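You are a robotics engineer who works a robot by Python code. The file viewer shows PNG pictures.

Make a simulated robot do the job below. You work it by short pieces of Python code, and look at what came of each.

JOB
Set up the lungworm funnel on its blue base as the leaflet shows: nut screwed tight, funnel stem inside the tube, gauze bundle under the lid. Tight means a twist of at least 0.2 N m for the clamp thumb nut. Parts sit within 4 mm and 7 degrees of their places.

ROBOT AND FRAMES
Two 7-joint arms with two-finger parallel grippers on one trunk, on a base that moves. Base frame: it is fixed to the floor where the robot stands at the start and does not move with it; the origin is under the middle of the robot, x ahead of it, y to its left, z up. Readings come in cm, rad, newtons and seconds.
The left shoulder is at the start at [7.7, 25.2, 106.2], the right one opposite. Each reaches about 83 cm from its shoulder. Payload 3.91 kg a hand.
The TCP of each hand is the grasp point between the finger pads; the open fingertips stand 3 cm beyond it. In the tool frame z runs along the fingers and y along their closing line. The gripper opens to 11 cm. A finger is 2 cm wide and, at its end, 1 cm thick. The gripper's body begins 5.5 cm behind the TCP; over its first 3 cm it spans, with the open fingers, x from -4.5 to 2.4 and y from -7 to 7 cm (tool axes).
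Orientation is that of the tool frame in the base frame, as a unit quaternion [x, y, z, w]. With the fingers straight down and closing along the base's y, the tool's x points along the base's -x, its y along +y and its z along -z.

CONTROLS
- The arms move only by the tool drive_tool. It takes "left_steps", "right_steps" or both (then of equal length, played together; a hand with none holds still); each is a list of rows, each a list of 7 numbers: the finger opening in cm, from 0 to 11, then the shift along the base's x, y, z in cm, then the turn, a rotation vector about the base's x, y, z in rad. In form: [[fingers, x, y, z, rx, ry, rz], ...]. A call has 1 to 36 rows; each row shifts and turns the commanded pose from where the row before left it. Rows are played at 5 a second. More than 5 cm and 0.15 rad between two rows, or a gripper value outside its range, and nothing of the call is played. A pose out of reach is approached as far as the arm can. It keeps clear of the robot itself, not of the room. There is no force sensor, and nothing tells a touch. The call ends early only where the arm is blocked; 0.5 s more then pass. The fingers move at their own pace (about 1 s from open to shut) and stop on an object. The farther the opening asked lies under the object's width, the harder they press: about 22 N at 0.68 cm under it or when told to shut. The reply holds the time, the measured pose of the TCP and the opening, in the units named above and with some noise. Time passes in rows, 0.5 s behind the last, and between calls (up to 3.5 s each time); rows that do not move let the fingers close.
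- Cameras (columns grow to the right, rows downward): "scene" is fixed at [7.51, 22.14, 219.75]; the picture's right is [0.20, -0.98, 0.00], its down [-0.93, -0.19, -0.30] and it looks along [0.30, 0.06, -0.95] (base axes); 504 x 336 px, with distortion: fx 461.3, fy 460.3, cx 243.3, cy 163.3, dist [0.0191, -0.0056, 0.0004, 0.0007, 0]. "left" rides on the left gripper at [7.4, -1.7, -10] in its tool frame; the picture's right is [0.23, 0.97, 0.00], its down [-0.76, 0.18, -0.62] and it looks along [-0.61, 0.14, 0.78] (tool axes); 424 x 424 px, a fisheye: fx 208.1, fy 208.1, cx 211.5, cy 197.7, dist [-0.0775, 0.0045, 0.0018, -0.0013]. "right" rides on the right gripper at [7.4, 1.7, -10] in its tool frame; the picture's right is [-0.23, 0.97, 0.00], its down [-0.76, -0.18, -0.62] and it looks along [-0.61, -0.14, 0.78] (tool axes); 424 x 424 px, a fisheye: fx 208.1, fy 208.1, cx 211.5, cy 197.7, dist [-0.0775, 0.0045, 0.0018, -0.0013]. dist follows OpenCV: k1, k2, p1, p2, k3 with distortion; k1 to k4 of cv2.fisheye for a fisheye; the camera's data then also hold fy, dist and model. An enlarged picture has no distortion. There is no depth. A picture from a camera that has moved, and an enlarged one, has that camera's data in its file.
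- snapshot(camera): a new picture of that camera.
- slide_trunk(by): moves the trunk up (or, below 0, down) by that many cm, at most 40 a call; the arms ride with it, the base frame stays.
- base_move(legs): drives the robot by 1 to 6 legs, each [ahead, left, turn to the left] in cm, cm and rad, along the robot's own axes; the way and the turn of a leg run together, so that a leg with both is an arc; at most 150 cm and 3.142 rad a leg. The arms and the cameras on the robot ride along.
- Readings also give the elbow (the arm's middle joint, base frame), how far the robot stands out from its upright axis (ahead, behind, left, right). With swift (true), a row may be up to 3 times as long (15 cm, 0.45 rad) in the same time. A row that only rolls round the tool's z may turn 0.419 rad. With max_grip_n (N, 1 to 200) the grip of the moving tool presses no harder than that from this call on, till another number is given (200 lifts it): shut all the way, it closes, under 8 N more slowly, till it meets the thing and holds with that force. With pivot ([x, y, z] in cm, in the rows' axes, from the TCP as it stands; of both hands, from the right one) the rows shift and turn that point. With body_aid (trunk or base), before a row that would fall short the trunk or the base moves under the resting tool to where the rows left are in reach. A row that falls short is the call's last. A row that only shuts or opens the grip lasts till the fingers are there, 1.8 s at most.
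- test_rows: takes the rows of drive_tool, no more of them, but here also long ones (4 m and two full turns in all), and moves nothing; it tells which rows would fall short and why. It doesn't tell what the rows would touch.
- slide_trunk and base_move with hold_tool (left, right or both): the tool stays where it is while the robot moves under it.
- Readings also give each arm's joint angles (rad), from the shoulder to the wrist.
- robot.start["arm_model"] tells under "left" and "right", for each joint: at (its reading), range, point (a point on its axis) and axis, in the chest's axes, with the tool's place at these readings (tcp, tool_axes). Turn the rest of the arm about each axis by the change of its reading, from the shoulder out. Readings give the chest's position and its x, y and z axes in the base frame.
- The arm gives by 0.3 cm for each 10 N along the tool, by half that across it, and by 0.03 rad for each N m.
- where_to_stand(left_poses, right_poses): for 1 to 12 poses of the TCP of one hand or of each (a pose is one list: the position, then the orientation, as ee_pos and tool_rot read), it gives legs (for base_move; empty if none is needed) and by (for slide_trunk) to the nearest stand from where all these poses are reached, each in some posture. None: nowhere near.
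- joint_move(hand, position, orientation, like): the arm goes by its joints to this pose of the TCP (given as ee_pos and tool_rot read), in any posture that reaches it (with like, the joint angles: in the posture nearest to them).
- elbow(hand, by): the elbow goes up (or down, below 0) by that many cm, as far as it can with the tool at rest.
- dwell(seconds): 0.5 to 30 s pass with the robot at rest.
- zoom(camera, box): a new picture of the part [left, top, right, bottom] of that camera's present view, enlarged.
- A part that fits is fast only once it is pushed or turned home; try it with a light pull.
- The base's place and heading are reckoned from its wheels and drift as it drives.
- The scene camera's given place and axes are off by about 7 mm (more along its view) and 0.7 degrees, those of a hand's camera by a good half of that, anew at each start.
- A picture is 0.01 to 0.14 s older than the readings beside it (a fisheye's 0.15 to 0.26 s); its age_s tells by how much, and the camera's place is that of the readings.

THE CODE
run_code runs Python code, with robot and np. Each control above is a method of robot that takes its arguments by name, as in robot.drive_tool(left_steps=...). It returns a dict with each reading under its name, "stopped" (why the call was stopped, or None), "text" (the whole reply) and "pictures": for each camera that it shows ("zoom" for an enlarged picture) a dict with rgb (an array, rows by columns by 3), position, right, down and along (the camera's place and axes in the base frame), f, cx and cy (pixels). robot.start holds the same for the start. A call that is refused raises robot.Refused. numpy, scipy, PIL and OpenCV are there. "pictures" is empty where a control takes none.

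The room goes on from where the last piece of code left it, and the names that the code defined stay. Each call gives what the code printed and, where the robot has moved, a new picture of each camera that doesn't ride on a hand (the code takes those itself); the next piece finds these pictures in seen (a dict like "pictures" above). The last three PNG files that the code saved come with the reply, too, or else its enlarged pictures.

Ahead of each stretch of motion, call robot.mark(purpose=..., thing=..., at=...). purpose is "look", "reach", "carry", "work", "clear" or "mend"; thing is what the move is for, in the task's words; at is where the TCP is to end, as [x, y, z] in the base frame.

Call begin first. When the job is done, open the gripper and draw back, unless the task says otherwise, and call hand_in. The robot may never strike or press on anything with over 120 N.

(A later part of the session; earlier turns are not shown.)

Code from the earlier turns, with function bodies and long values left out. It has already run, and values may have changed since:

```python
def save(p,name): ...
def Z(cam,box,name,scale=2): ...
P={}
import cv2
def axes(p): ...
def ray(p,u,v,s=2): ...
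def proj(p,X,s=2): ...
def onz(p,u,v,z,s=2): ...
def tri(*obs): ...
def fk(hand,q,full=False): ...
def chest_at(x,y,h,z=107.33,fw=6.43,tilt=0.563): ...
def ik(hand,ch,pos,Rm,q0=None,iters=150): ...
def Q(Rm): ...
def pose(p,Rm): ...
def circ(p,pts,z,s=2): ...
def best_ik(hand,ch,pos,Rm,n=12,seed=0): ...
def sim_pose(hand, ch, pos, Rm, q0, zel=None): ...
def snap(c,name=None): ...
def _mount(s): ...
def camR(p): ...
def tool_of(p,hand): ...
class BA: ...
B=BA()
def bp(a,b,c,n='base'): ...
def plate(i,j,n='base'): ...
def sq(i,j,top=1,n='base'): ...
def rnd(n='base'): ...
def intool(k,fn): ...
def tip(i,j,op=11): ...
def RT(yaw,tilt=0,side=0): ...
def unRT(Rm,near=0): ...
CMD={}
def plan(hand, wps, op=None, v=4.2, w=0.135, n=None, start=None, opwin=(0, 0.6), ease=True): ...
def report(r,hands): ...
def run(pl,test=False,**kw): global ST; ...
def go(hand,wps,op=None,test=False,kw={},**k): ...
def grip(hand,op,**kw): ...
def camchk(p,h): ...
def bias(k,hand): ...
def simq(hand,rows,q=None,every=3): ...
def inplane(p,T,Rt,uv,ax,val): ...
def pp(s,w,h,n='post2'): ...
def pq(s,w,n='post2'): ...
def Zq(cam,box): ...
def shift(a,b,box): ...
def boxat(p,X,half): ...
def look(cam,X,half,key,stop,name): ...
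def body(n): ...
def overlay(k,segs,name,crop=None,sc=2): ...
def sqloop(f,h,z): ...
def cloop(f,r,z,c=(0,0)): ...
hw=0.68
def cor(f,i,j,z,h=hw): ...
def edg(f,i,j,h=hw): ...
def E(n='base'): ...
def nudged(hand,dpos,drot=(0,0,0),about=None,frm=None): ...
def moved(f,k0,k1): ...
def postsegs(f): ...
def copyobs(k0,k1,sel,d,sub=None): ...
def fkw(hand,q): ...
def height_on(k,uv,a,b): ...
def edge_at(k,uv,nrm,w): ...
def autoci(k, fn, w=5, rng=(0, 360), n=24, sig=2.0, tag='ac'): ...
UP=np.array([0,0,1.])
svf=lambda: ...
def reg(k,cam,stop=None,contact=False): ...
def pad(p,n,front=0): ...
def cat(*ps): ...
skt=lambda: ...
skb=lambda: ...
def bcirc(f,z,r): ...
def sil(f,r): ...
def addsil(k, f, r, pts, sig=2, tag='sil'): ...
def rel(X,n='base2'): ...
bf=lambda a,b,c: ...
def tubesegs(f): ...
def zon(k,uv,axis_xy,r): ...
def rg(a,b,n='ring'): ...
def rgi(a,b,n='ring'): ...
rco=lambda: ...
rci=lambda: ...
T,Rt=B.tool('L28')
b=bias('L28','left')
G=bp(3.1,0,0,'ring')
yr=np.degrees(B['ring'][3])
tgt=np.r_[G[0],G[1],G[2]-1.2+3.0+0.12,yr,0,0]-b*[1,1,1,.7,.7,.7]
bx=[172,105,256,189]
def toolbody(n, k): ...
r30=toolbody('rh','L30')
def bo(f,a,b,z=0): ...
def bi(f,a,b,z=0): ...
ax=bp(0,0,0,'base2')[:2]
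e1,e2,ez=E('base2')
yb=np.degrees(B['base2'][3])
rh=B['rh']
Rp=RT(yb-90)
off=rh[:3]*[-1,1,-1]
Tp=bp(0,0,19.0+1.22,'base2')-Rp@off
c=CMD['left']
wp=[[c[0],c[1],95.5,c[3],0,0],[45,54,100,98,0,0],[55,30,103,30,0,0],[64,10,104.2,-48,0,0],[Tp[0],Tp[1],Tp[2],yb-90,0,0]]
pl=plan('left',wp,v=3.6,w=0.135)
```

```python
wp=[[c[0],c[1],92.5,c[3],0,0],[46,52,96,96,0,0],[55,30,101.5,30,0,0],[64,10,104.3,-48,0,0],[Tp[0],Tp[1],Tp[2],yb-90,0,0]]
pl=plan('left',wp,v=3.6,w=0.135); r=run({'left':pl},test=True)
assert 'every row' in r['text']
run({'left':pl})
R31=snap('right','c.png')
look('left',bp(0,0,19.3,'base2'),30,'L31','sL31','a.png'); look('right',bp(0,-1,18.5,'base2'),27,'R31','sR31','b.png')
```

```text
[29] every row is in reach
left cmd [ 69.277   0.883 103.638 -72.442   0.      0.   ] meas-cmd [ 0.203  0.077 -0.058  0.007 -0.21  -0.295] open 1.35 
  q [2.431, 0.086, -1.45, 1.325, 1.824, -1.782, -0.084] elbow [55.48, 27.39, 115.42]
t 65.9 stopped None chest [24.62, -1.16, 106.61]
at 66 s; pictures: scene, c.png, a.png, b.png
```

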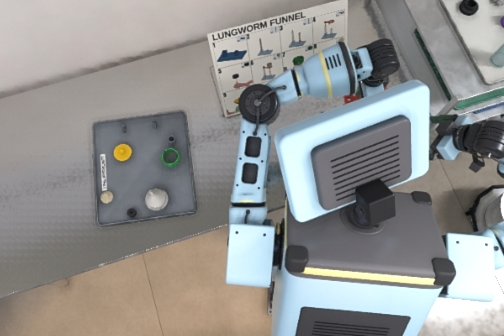

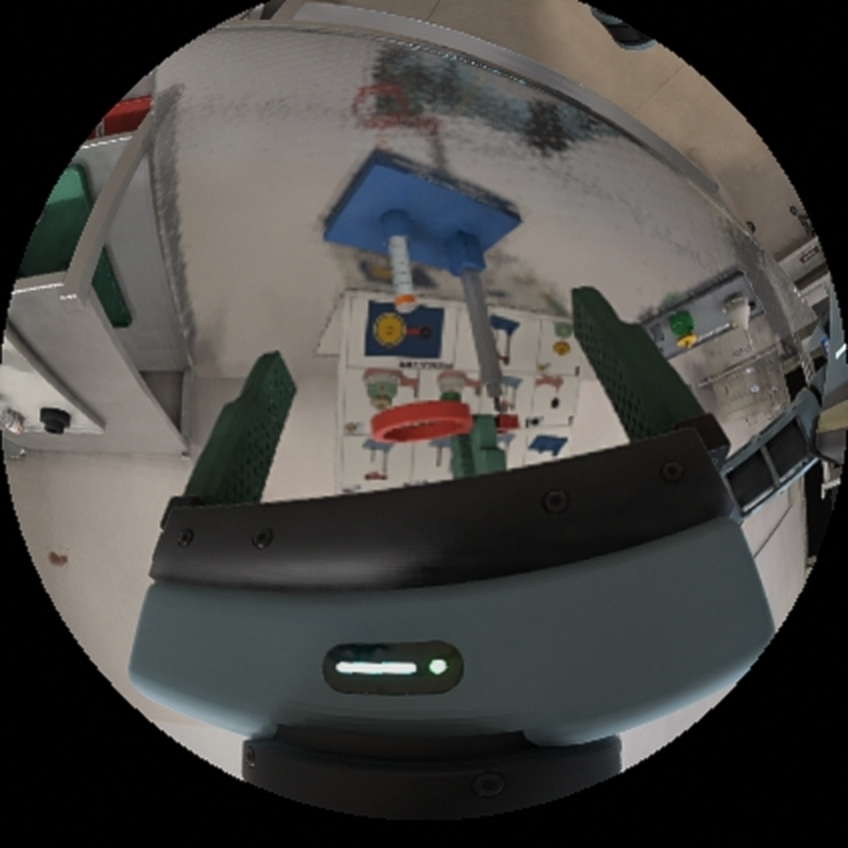

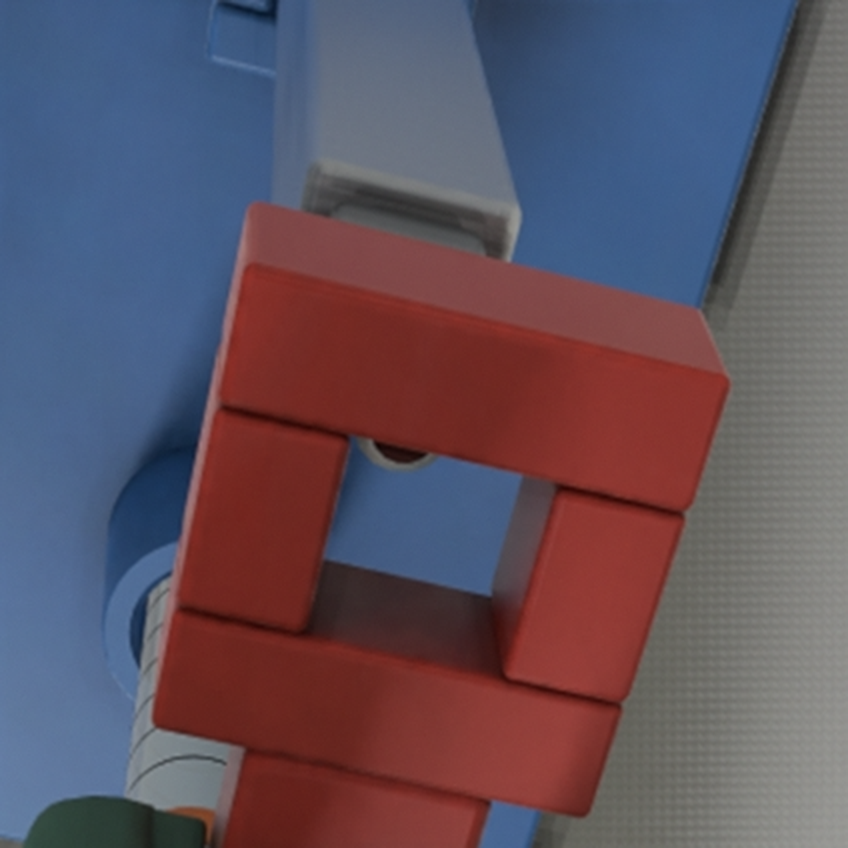

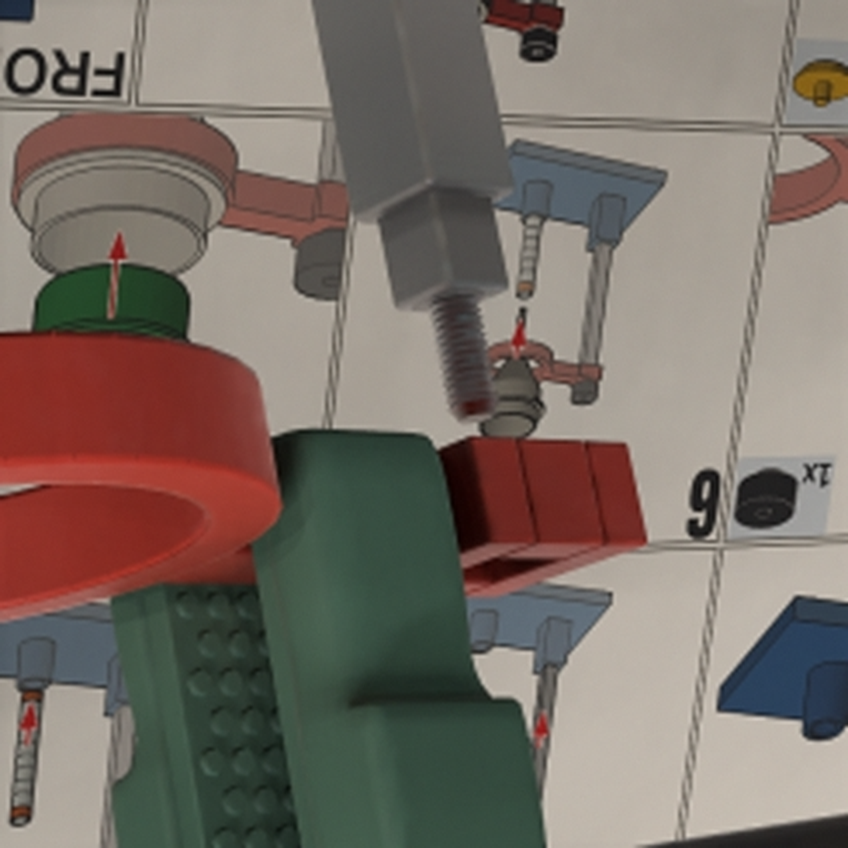

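```python
B.obs=[o for o in B.obs if not(o[0]=='L30' and o[5]=='bb' and abs(o[3][0]-411)<1)]
B.add('rh1',B['rh'],[.05,.02,.06,.004,.01,.005]); r31=toolbody('rh1','L31')
for ab,uv in {(-1,-1):(246,262),(-1,1):(731,377),(1,1):(591,819),(1,-1):(152,724)}.items(): B.pt('L31',bo(r31,*ab),uv,3,tag='boss')
for ab,uv in {(-1,-1):(349,435),(-1,1):(556,486),(1,1):(505,679),(1,-1):(308,634)}.items(): B.pt('L31',bi(r31,*ab),uv,3.5,tag='bossi')
B.pt('L31',bo(r31,-1,-1,1),(251,201),3,tag='bb');B.pt('L31',bo(r31,-1,1,1),(701,308),3,tag='bb')
B.pt('R31',bo(r31,-1,-1,0),(647,545),2,tag='b');B.pt('R31',bo(r31,-1,-1,1),(626,442),2,tag='b');B.pt('R31',bo(r31,1,-1,1),(472,436),2.5,tag='b')
for a,z,uv in ((1,0,(534,542)),(1,1,(519,438)),(-1,0,(604,543)),(-1,1,(588,440))): B.pt('R31',(lambda a=a,z=z:r31(a*B['rdim'][1],-B['rdim'][0],-z*B['rth'])),uv,2.5,tag='seam')
B.add('pt',list(bp(0,0,16,'base2'))+[0,0,B['base2'][3]],[.3,.3,.15,.012,.012,.05]); pT=body('pt'); B.add('tdim',[0.48,1.1,2.5,0.3],[.03,.1,.2,.02])
def ten(f,a,b,z=1): return lambda:f(a*B['tdim'][0],b*B['tdim'][0],z*B['tdim'][1])
B.pt('L31',cor(pT,-1,1,0),(311,160),3.5,tag='sh');B.pt('L31',cor(pT,1,1,0),(520,209),3.5,tag='sh');B.pt('L31',ten(pT,-1,1),(335,202),4,tag='ten');B.pt('L31',ten(pT,1,1),(484,236),4,tag='ten')
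B.ci('L31',lambda:(pT(0,0,B['tdim'][2]),UP,B['tdim'][3]-0.02),[(360,440),(400,470),(435,457)],4,'stud')
for ab,uv in {(-1,-1):(431,183),(1,-1):(360,220),(-1,1):(512,190)}.items(): B.pt('R31',cor(pT,*ab,0),uv,2.5,tag='sh')
for ab,uv in {(-1,-1):(451,285),(1,-1):(395,308),(-1,1):(507,289)}.items(): B.pt('R31',ten(pT,*ab),uv,2.5,tag='ten')
B.pt('R31',lambda:pT(0,0,B['tdim'][2]),(472,408),3,tag='stud')
B.li('L31',lambda:(pT(hw,hw,0),pT(hw,hw,-8)),[(472,20)],3,'e');B.li('L31',lambda:(pT(-hw,-hw,0),pT(-hw,-hw,-8)),[(277,20),(273,190)],3,'e')
B.li('R31',lambda:(pT(hw,-hw,0),pT(hw,-hw,-8)),[(314,10)],2,'e');B.li('R31',lambda:(pT(-hw,hw,0),pT(-hw,hw,-8)),[(476,10)],2,'e')
FREE=['rh1','rth','pt','tdim','sL31','sR31']; B.solve(FREE); B.show(*FREE)
def ringrel(r): 
    d=r(0,0,-B['rth'])-pT(0,0,B['tdim'][1]); a=r(1,0,0)-r(0,0,0); b_=r(0,1,0)-r(0,0,0)
    return np.r_[d@e1,d@e2,d[2],np.degrees(np.arctan2(a[1],a[0])+np.pi/2-B['pt'][5]),np.degrees(a[2]),np.degrees(b_[2])]
print(B.sd(lambda:ringrel(r31)),'post yaw vs base',np.degrees(B['pt'][5]-B['base2'][3]),rel(pT(0,0,0)))
def ringsegs(r): return [(sqloop(r,B['rdim'][0],0),'cyan'),(sqloop(r,B['rdim'][1],0),'cyan'),(sqloop(r,B['rdim'][1],-B['rth']),'lime'),(sqloop(pT,hw,0),'yellow'),(sqloop(pT,B['tdim'][0],B['tdim'][1]),'yellow'),(cloop(pT,0.28,B['tdim'][2]),'yellow')]
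overlay('L31',ringsegs(r31),'a.png',(120,100,780,848),3);overlay('R31',ringsegs(r31),'b.png',(300,120,700,620),4)
```

```text
big L31 ten [ 2.7 44.8]
  big L31 ten [ 6.3 45.8]
  big R31 sh [-8.8  2.6]
rms 1.89 90
rh1 [-3.093   0.0082 -1.981   0.0019 -0.0045 -0.0009] +- [0.011 0.006 0.031 0.004 0.006 0.003]
rth [1.1623] +- [0.016]
pt [68.3524  3.9267 97.3618 -0.0029  0.0003  0.3149] +- [0.056 0.064 0.057 0.005 0.003 0.012]
tdim [0.4734 1.11   2.4423 0.3132] +- [0.01  0.023 0.036 0.015]
sL31 [-0.0115  0.1595  0.0344 -0.0007  0.0006 -0.0015] +- [0.054 0.064 0.053 0.001 0.001 0.001]
sR31 [-0.0755 -0.102  -0.0195  0.0002 -0.0006  0.0002] +- [0.055 0.065 0.053 0.001 0.001 0.001]
(array([ 0.106, -0.1  ,  2.019, -0.51 ,  0.087, -0.056]), array([0.011, 0.014, 0.022, 0.712, 0.347, 0.225])) post yaw vs base 0.48196644453626397 [ 0.013  0.096 15.936]
at 66 s; pictures: a.png, b.png
```

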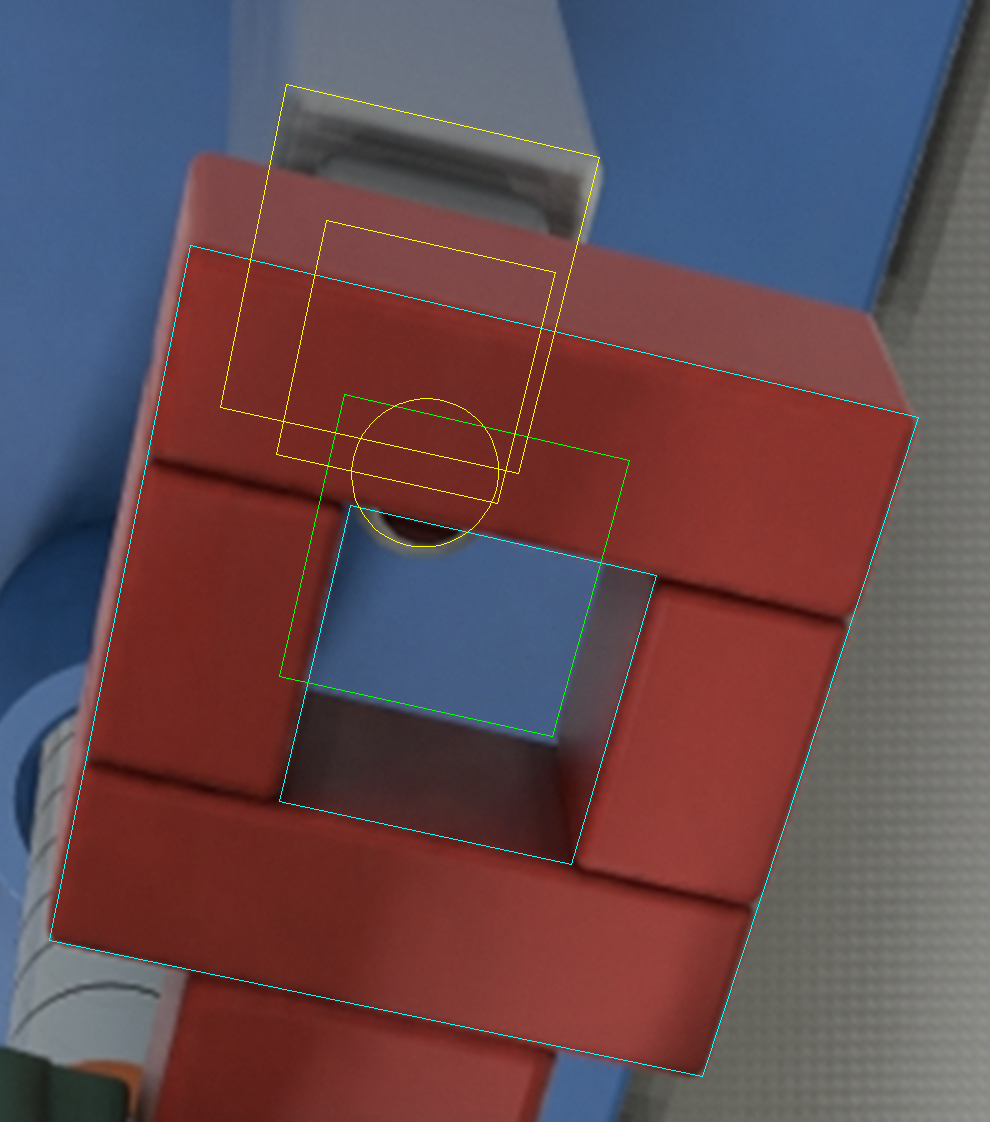

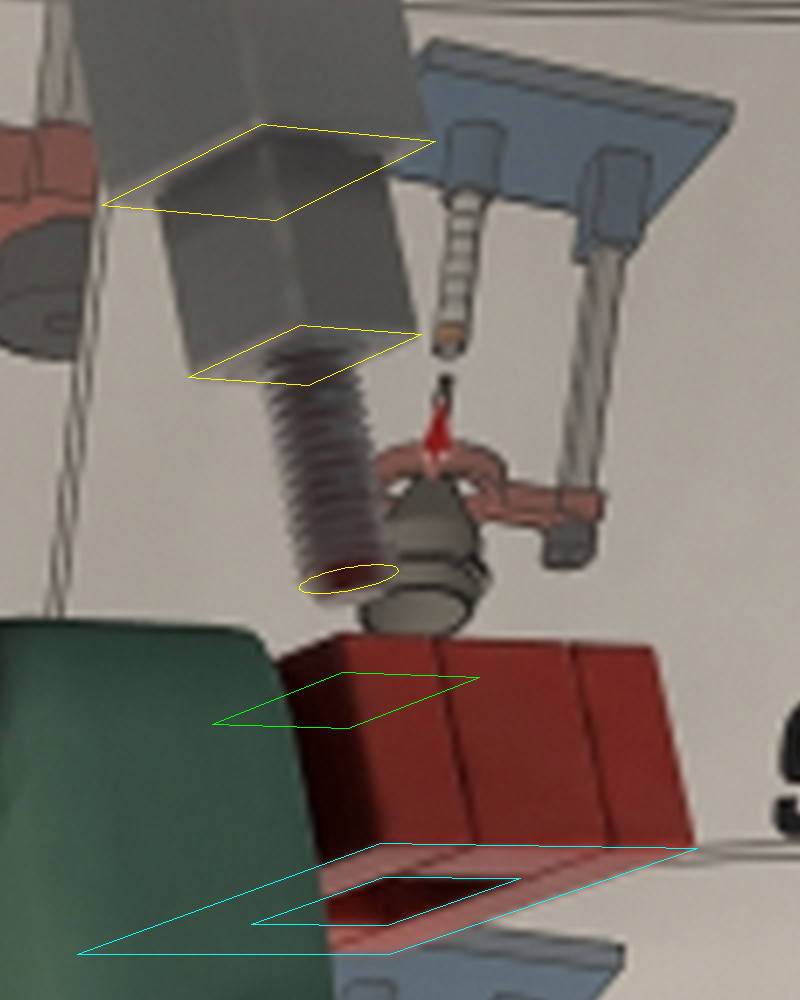

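```python
B.obs=[o for o in B.obs if not(o[0]=='L31' and o[5]=='ten')]
B.pt('L31',ten(pT,-1,1,0),(335,202),4,tag='ten');B.pt('L31',ten(pT,1,1,0),(484,236),4,tag='ten')
B.solve(FREE); d=ringrel(r31); print(d,B['tdim'],np.degrees(B['pt'][5]-B['base2'][3]))
t=nudged('left',-d[0]*e1-d[1]*e2-(d[2]-0.25)*ez,[0,0,np.radians(0.2)],r31(0,0,0))
go('left',[t],n=4)
P['L32']=Z('left',P['L31']['box'],'a.png'); P['R32']=Z('right',P['R31']['box'],'b.png'); reg('L32','left','sL32'); reg('R32','right','sR32')
print(shift(P['R31'],P['R32'],(480,0,848,300)))
```

```text
big R31 sh [-9.7  1.8]
rms 0.8 90
[ 0.097 -0.081  2.001 -0.065  0.105 -0.068] [0.467 1.131 2.435 0.301] 0.06237288011077841
left cmd [ 69.17    0.933 101.887 -72.242  -0.      0.   ] meas-cmd [-0.11   0.037 -0.017 -0.032 -0.185 -0.135] open 1.35 
  q [2.402, 0.103, -1.459, 1.372, 1.806, -1.759, -0.061] elbow [55.63, 27.99, 114.55]
t 67.1 stopped None chest [24.62, -1.18, 106.61]
(array([-0.471, -0.749], dtype=float32), 0.96)
at 67 s; pictures: scene, a.png, b.png
```

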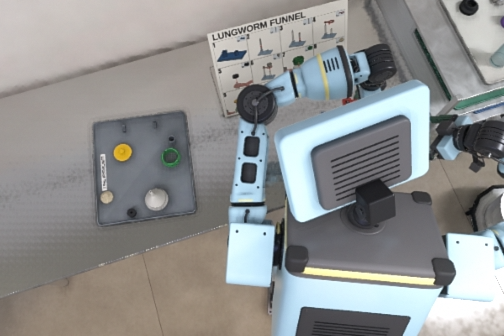

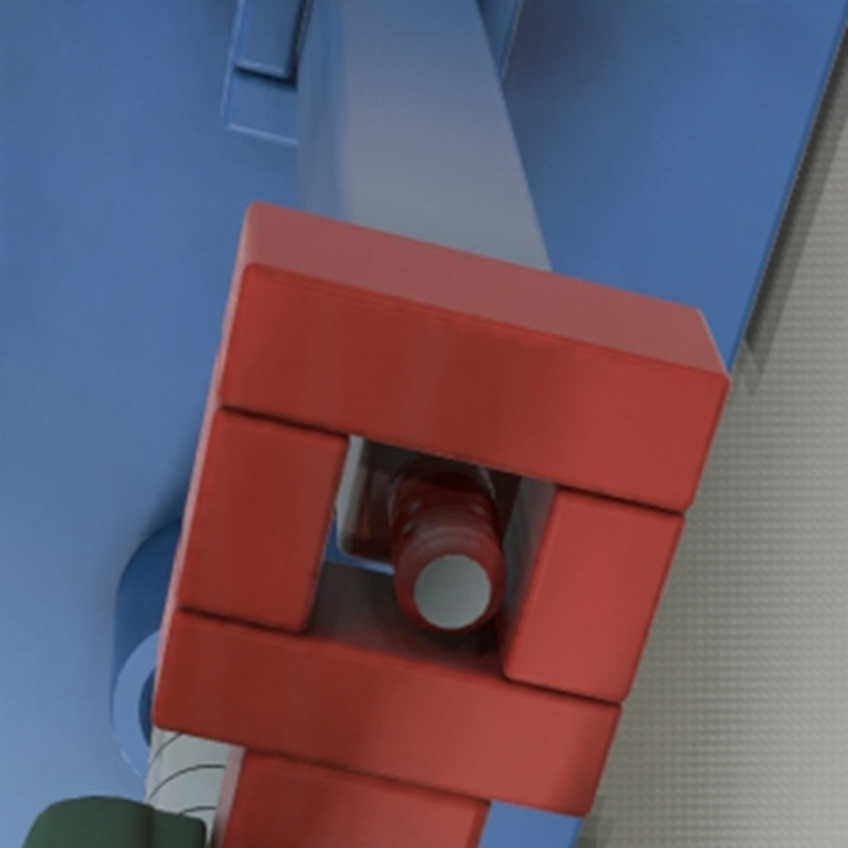

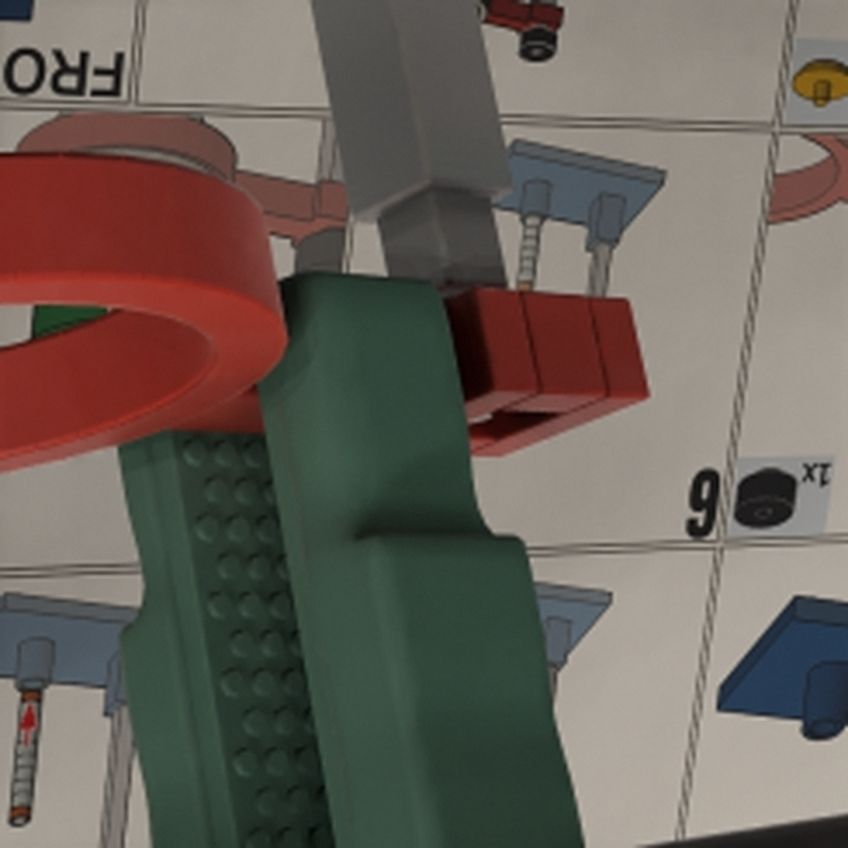

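```python
r32=toolbody('rh1','L32')
def ringobsR(k,r,tl,bl,seams):
    B.pt(k,bo(r,-1,-1,0),tl,2,tag='b');B.pt(k,bo(r,-1,-1,1),bl,2,tag='b')
    for (a,z),uv in zip(((1,0),(1,1),(-1,0),(-1,1)),seams): B.pt(k,(lambda a=a,z=z:r(a*B['rdim'][1],-B['rdim'][0],-z*B['rth'])),uv,2.5,tag='seam')
ringobsR('R32',r32,(651,397),(629,299),[(540,392),(523,291),(607,395),(591,296)])
copyobs('R31','R32',lambda o:o[5] in('sh','e'),np.array([-.47,-.75]))
B.pt('L32',lambda:pT(0,0,B['tdim'][2]),(452,591),2.5,tag='stud'); B.pt('L32',ten(pT,-1,-1),(336,556),5,tag='ten')
B.li('L32',lambda:(pT(hw,hw,0),pT(hw,hw,-8)),[(480,20),(550,268)],3,'e');B.li('L32',lambda:(pT(-hw,-hw,0),pT(-hw,-hw,-8)),[(297,100),(299,205)],3,'e')
FREE+=['sL32','sR32']; B.solve(FREE); print(ringrel(r31),B.sd(lambda:ringrel(r32)))
overlay('L32',ringsegs(r32),'a.png',(120,100,780,848),3)
```

```text
big R31 sh [-10.   1.]
  big R32 sh [-10.6   2.4]
rms 0.9 118
[ 0.098 -0.077  2.001  0.026  0.092 -0.123] (array([-0.17 ,  0.191,  0.37 ,  0.12 ,  0.062, -0.091]), array([0.011, 0.014, 0.029, 0.607, 0.316, 0.22 ]))
at 67 s; pictures: a.png
```

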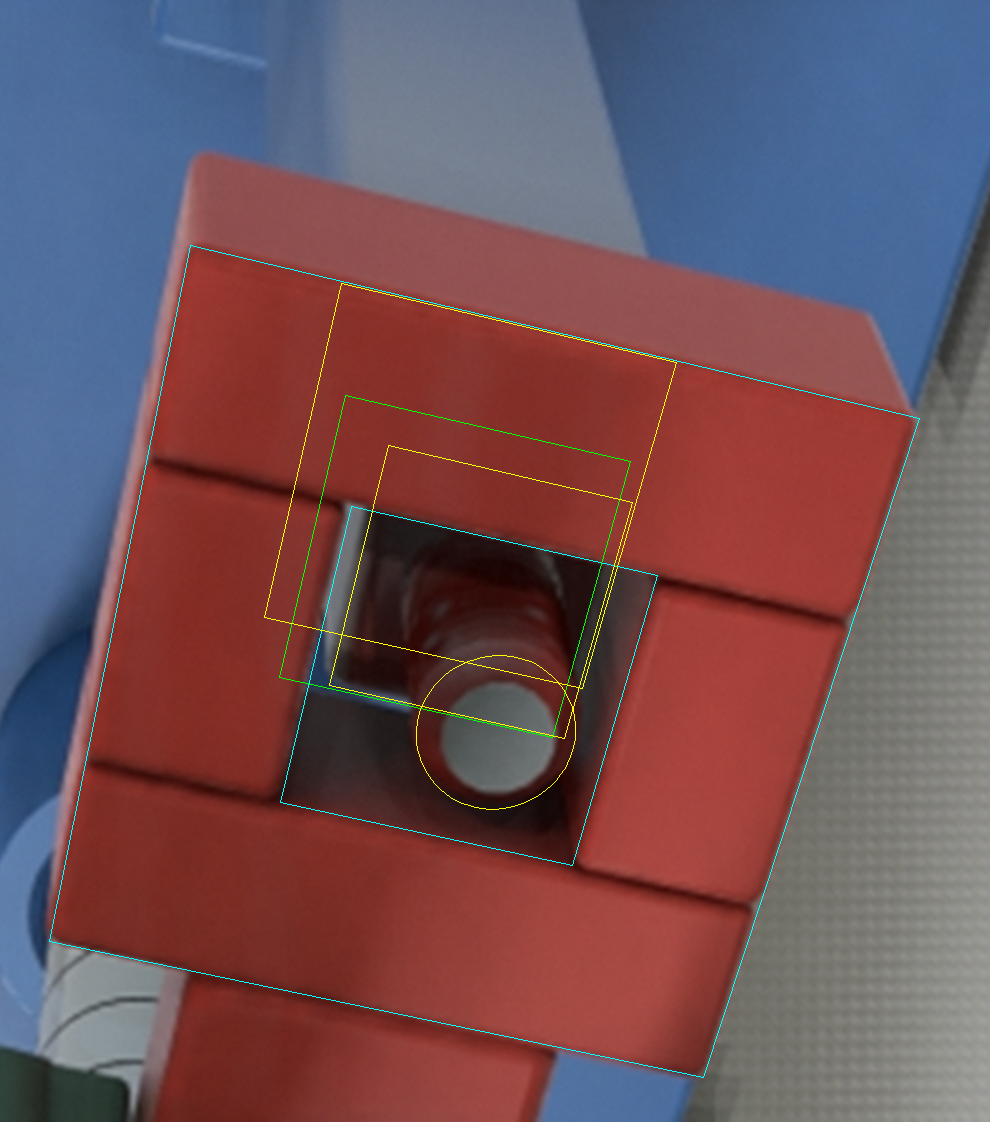

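```python
d=ringrel(r32)
t=nudged('left',-d[0]*e1*0.9-d[1]*e2*0.9-0.2*ez)
go('left',[t],n=2)
P['L33']=Z('left',P['L31']['box'],'a.png'); P['R33']=Z('right',P['R31']['box'],'b.png'); reg('L33','left','sL33'); reg('R33','right','sR33')
def track(k0,k1,box,search=60):
    l,t_,r_,b_=[int(x/2) for x in box]; s=search//2; A=P[k0]['rgb'].astype(np.uint8)[t_:b_,l:r_]; I=P[k1]['rgb'].astype(np.uint8)
    L,T_=max(0,l-s),max(0,t_-s); m=cv2.matchTemplate(I[T_:b_+s,L:r_+s],A,cv2.TM_CCOEFF_NORMED); _,mx,_,(x,y)=cv2.minMaxLoc(m)
    sub=lambda a,b,c:0.5*(a-c)/(a-2*b+c)
    dx=sub(m[y,x-1],m[y,x],m[y,x+1]) if 0<x<m.shape[1]-1 else 0; dy=sub(m[y-1,x],m[y,x],m[y+1,x]) if 0<y<m.shape[0]-1 else 0
    return np.array([L+x+dx-l,T_+y+dy-t_])*2,round(mx,2)
def ringstep(kL,kR):
    r=toolbody('rh1',kL); ds,q1=track('L32',kL,(406,546,498,636),110); dr,q2=track('R32',kR,(530,305,660,420),150); db,q3=track('R31',kR,(470,0,848,130),20); print(ds,q1,dr,q2,db,q3)
    ringobsR(kR,r,np.array((651,397))+dr,np.array((629,299))+dr,np.array([(540,392),(523,291),(607,395),(591,296)])+dr)
    copyobs('R31',kR,lambda o:o[5] in('sh','e'),db)
    B.pt(kL,lambda:pT(0,0,B['tdim'][2]),np.array((452,591))+ds,2.5,tag='stud')
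    B.solve([B.pic[kL][1],B.pic[kR][1]],show=9); print(B.sd(lambda:ringrel(r))); return r
r33=ringstep('L33','R33')
```

```text
left cmd [ 69.368   0.815 101.687 -72.242  -0.      0.   ] meas-cmd [ 0.012  0.085 -0.067 -0.032 -0.185 -0.135] open 1.35 
  q [2.41, 0.101, -1.48, 1.363, 1.815, -1.742, -0.07] elbow [55.52, 27.73, 114.77]
t 68.1 stopped None chest [24.62, -1.18, 106.64]
[-33.337   3.06 ] 0.46 [-27.071 -24.176] 0.97 [0 0] 0.98
rms 1.34 22
(array([ 0.05 ,  0.1  ,  0.008,  0.178,  0.113, -0.088]), array([0.011, 0.012, 0.018, 0.085, 0.085, 0.086]))
at 68 s; pictures: scene, a.png, b.png
```

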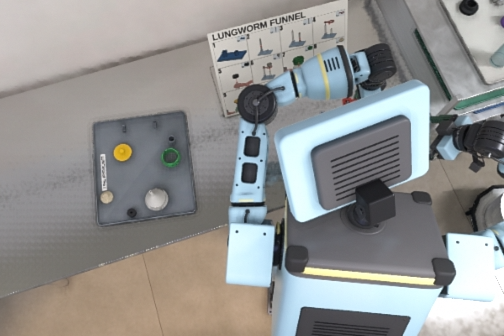

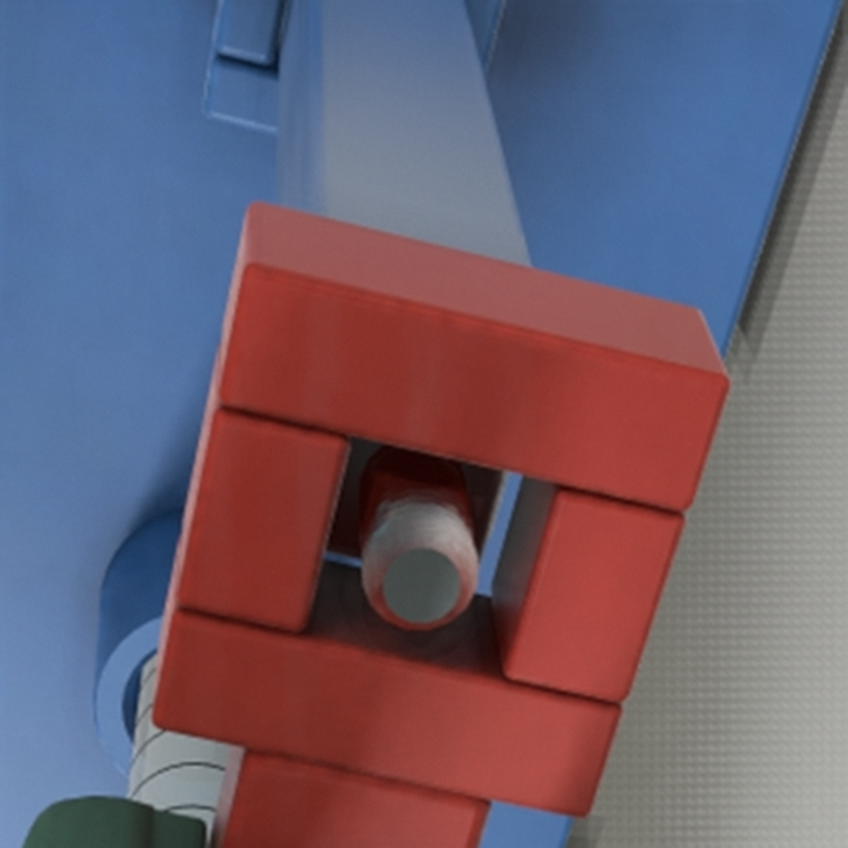

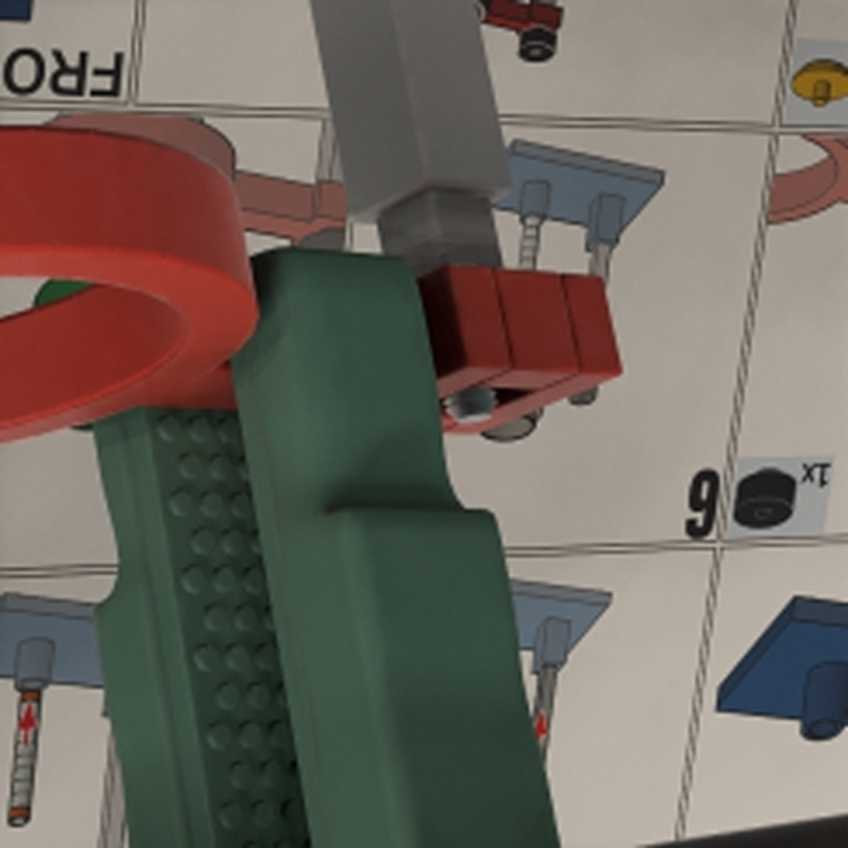

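```python
t=nudged('left',-0.06*e1-0.04*e2)
go('left',[t],n=1)
P['L34']=Z('left',P['L31']['box'],'a.png'); P['R34']=Z('right',P['R31']['box'],'b.png'); reg('L34','left','sL34'); reg('R34','right','sR34')
print(track('L33','L34',(360,500,480,632),50),track('R33','R34',(500,280,630,400),50))
```

```text
left cmd [ 69.323   0.759 101.687 -72.242  -0.      0.   ] meas-cmd [-0.083  0.061 -0.027 -0.192 -0.185 -0.135] open 1.35 
  q [2.41, 0.101, -1.48, 1.368, 1.815, -1.742, -0.066] elbow [55.52, 27.73, 114.77]
t 68.5 stopped None chest [24.62, -1.18, 106.64]
(array([3.113, 0.371], dtype=float32), 0.99) (array([ 0.435, -0.588], dtype=float32), 1.0)
at 69 s; pictures: scene, a.png, b.png
```

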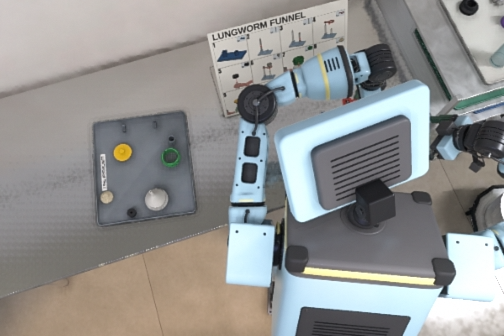

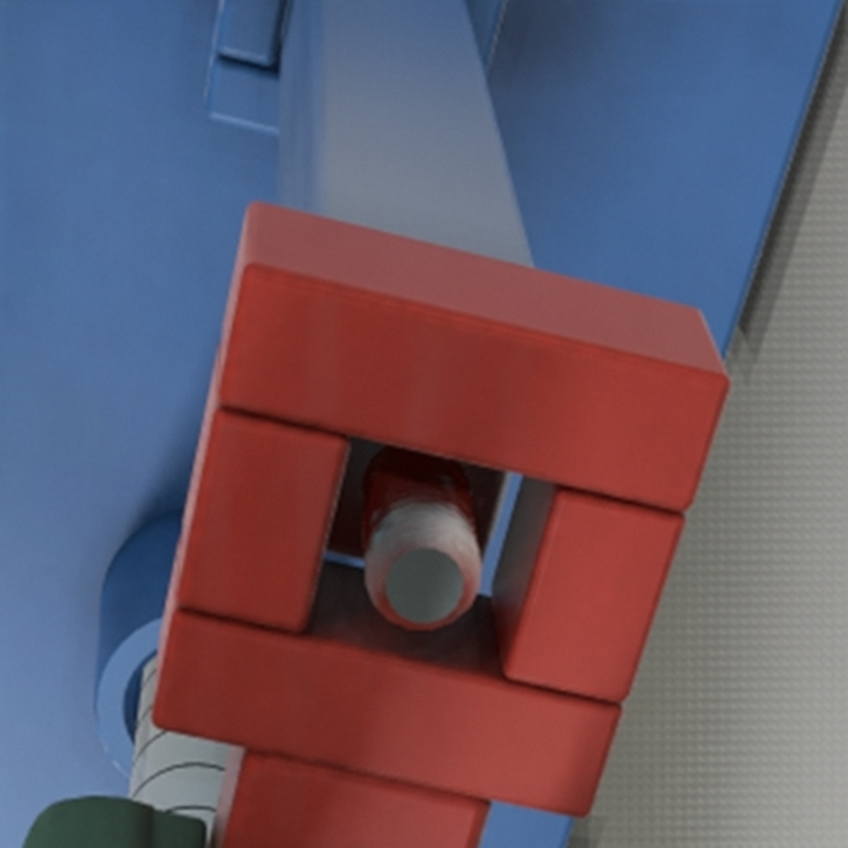

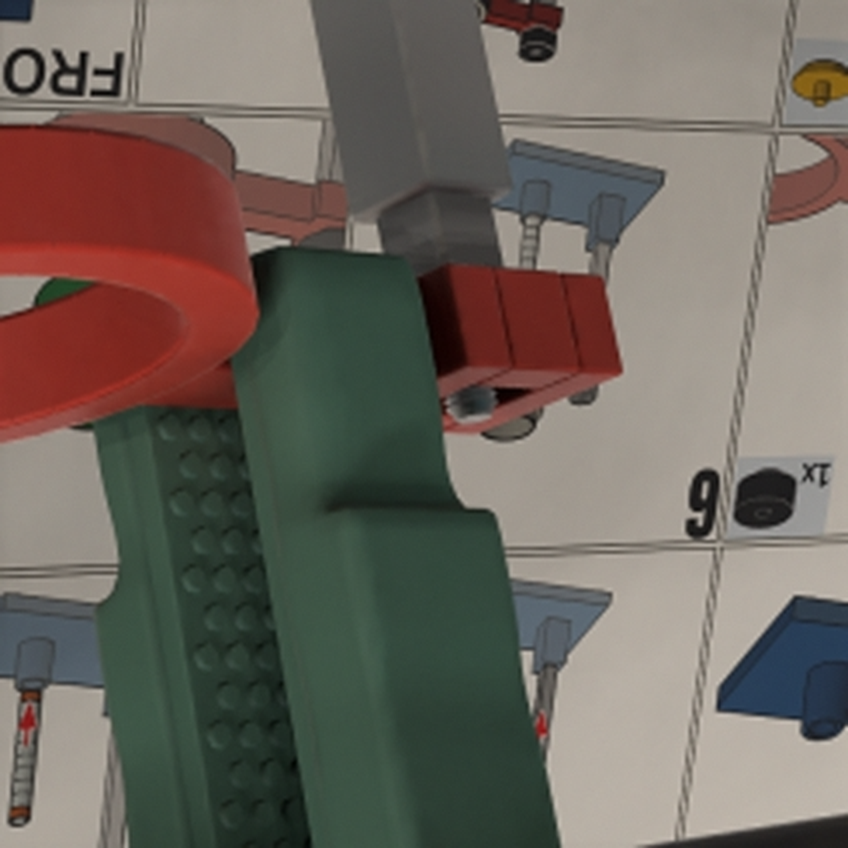

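```python
robot.mark(purpose='work',thing='ring clamp',at=[69.3,0.8,100.4])
t=nudged('left',-0.02*e1-0.28*ez)
go('left',[t],n=2)
P['L35']=Z('left',P['L31']['box'],'a.png'); P['R35']=Z('right',P['R31']['box'],'b.png')
print(track('L34','L35',(360,500,480,632),80),track('R34','R35',(500,280,630,400),70),track('L34','L35',(150,640,320,740),40))
```

```text
left cmd [ 69.304   0.753 101.407 -72.242  -0.      0.   ] meas-cmd [-0.104  0.047  0.073  0.06  -0.21  -0.295] open 1.35 
  q [2.405, 0.101, -1.482, 1.37, 1.813, -1.738, -0.065] elbow [55.66, 27.86, 114.61]
t 69.2 stopped None chest [24.63, -1.18, 106.63]
(array([19.005, -7.523], dtype=float32), 0.96) (array([ 1.322, -8.186], dtype=float32), 0.99) (array([0.81 , 0.373], dtype=float32), 0.95)
at 69 s; pictures: scene, a.png, b.png
```

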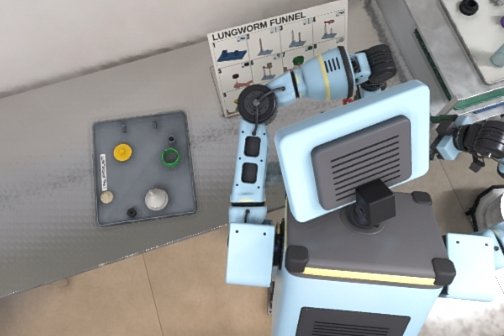

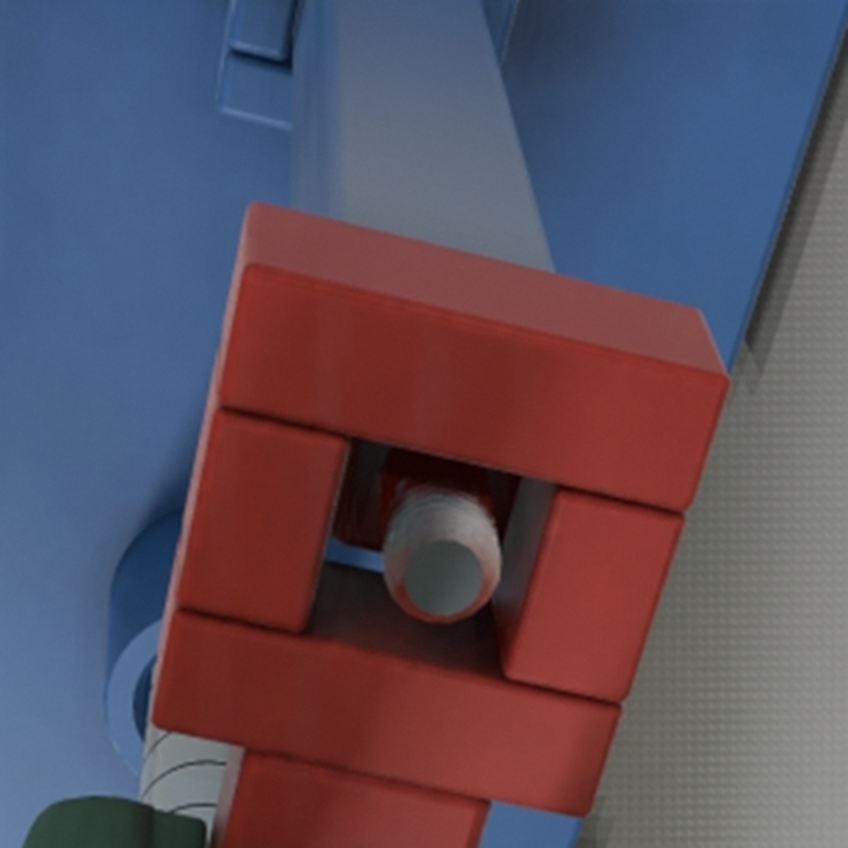

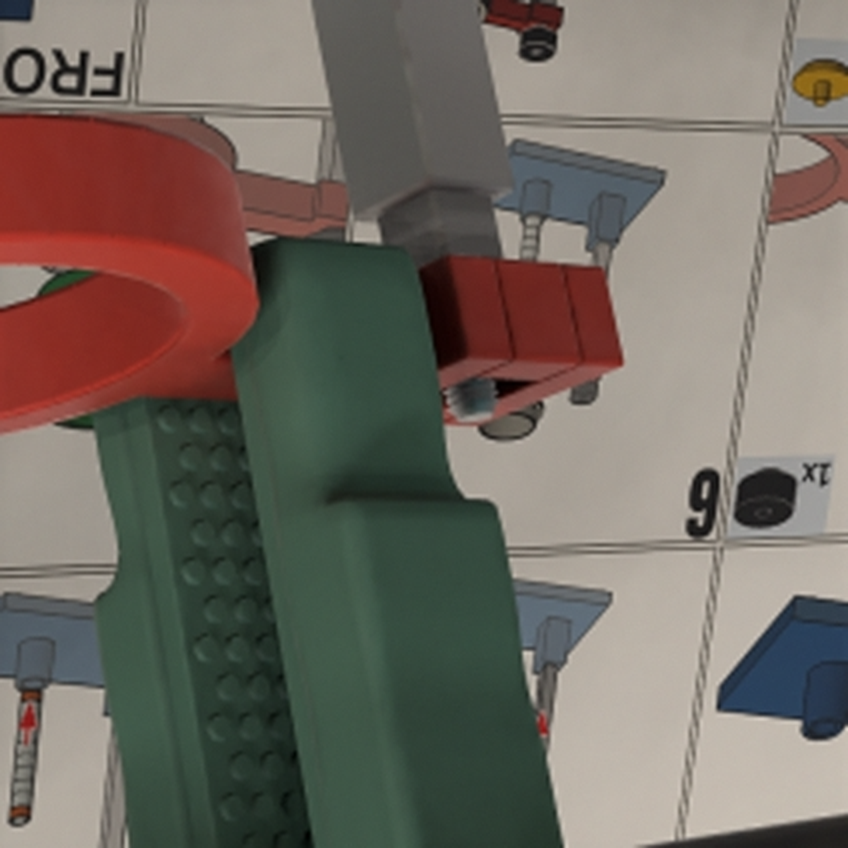

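```python
t=nudged('left',0.09*e1+0.12*e2+0.04*ez)
go('left',[t],n=2,ease=False)
P['L36']=Z('left',P['L31']['box'],'a.png'); P['R36']=Z('right',P['R31']['box'],'b.png')
print(track('L35','L36',(380,490,500,625),80),track('R35','R36',(500,270,630,390),70))
```

```text
left cmd [ 69.353   0.894 101.447 -72.242  -0.      0.   ] meas-cmd [-0.193  0.036 -0.027  0.06  -0.21  -0.295] open 1.35 
  q [2.407, 0.103, -1.48, 1.372, 1.813, -1.74, -0.066] elbow [55.41, 27.81, 114.68]
t 69.8 stopped None chest [24.62, -1.18, 106.64]
(array([-5.725, 21.106], dtype=float32), 0.92) (array([ -0.153, -14.426], dtype=float32), 0.98)
at 70 s; pictures: scene, a.png, b.png
```

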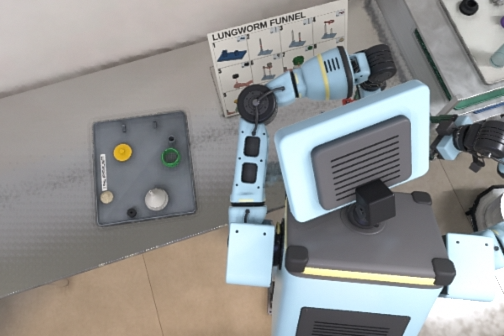

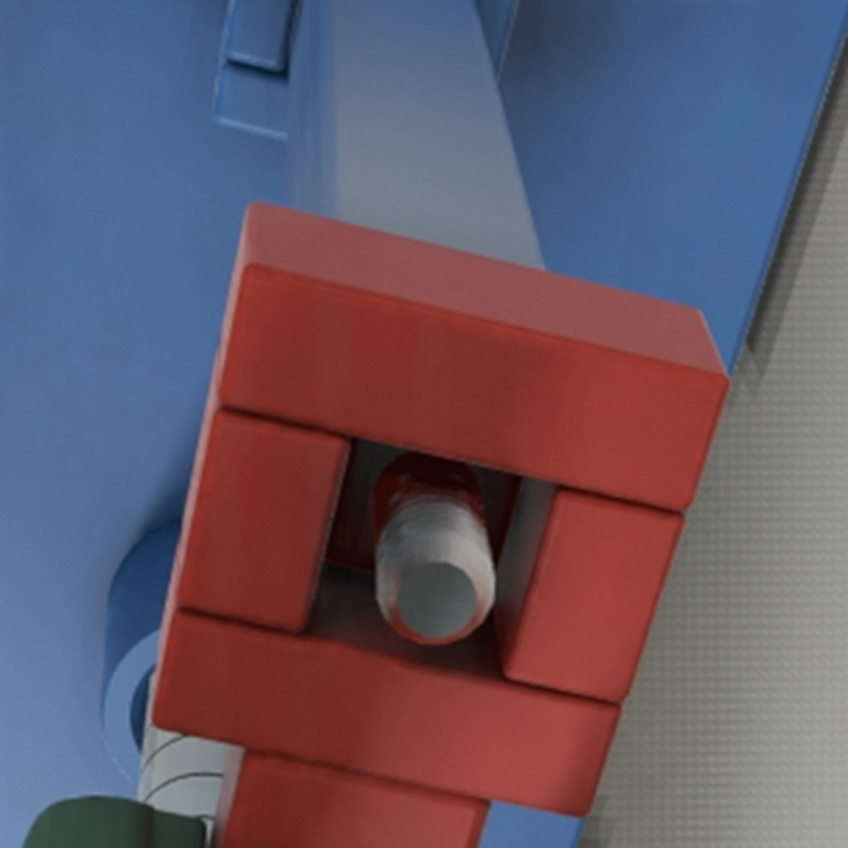

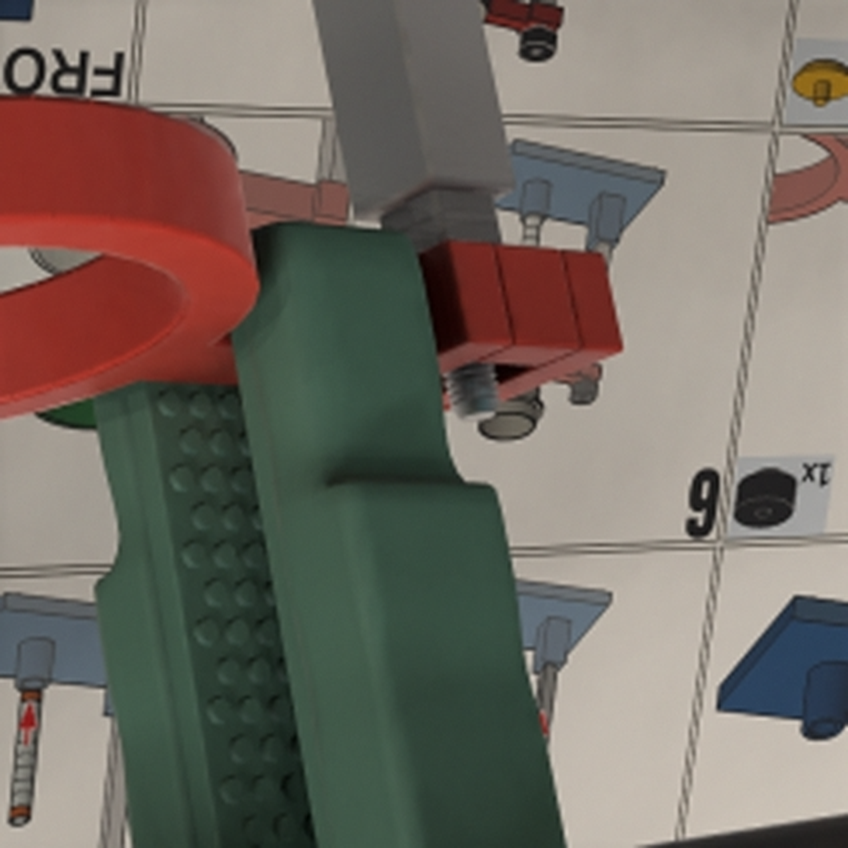

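```python
t=nudged('left',0.02*e1-1.05*ez)
go('left',[t],n=4)
P['L37']=Z('left',P['L31']['box'],'a.png'); P['R37']=Z('right',P['R31']['box'],'b.png'); reg('L37','left','sL37'); reg('R37','right','sR37')
print(track('R36','R37',(500,255,630,375),110),track('L36','L37',(150,640,320,740),40))
```

```text
left cmd [ 69.372   0.9   100.397 -72.242  -0.      0.   ] meas-cmd [-0.002  0.14   0.103  0.06  -0.278 -0.203] open 1.35 
  q [2.389, 0.106, -1.487, 1.382, 1.799, -1.728, -0.061] elbow [55.56, 28.11, 114.37]
t 70.8 stopped None chest [24.61, -1.18, 106.64]
(array([-13.354, -58.174], dtype=float32), 0.81) (array([0.453, 0.209], dtype=float32), 0.93)
at 71 s; pictures: scene, a.png, b.png
```

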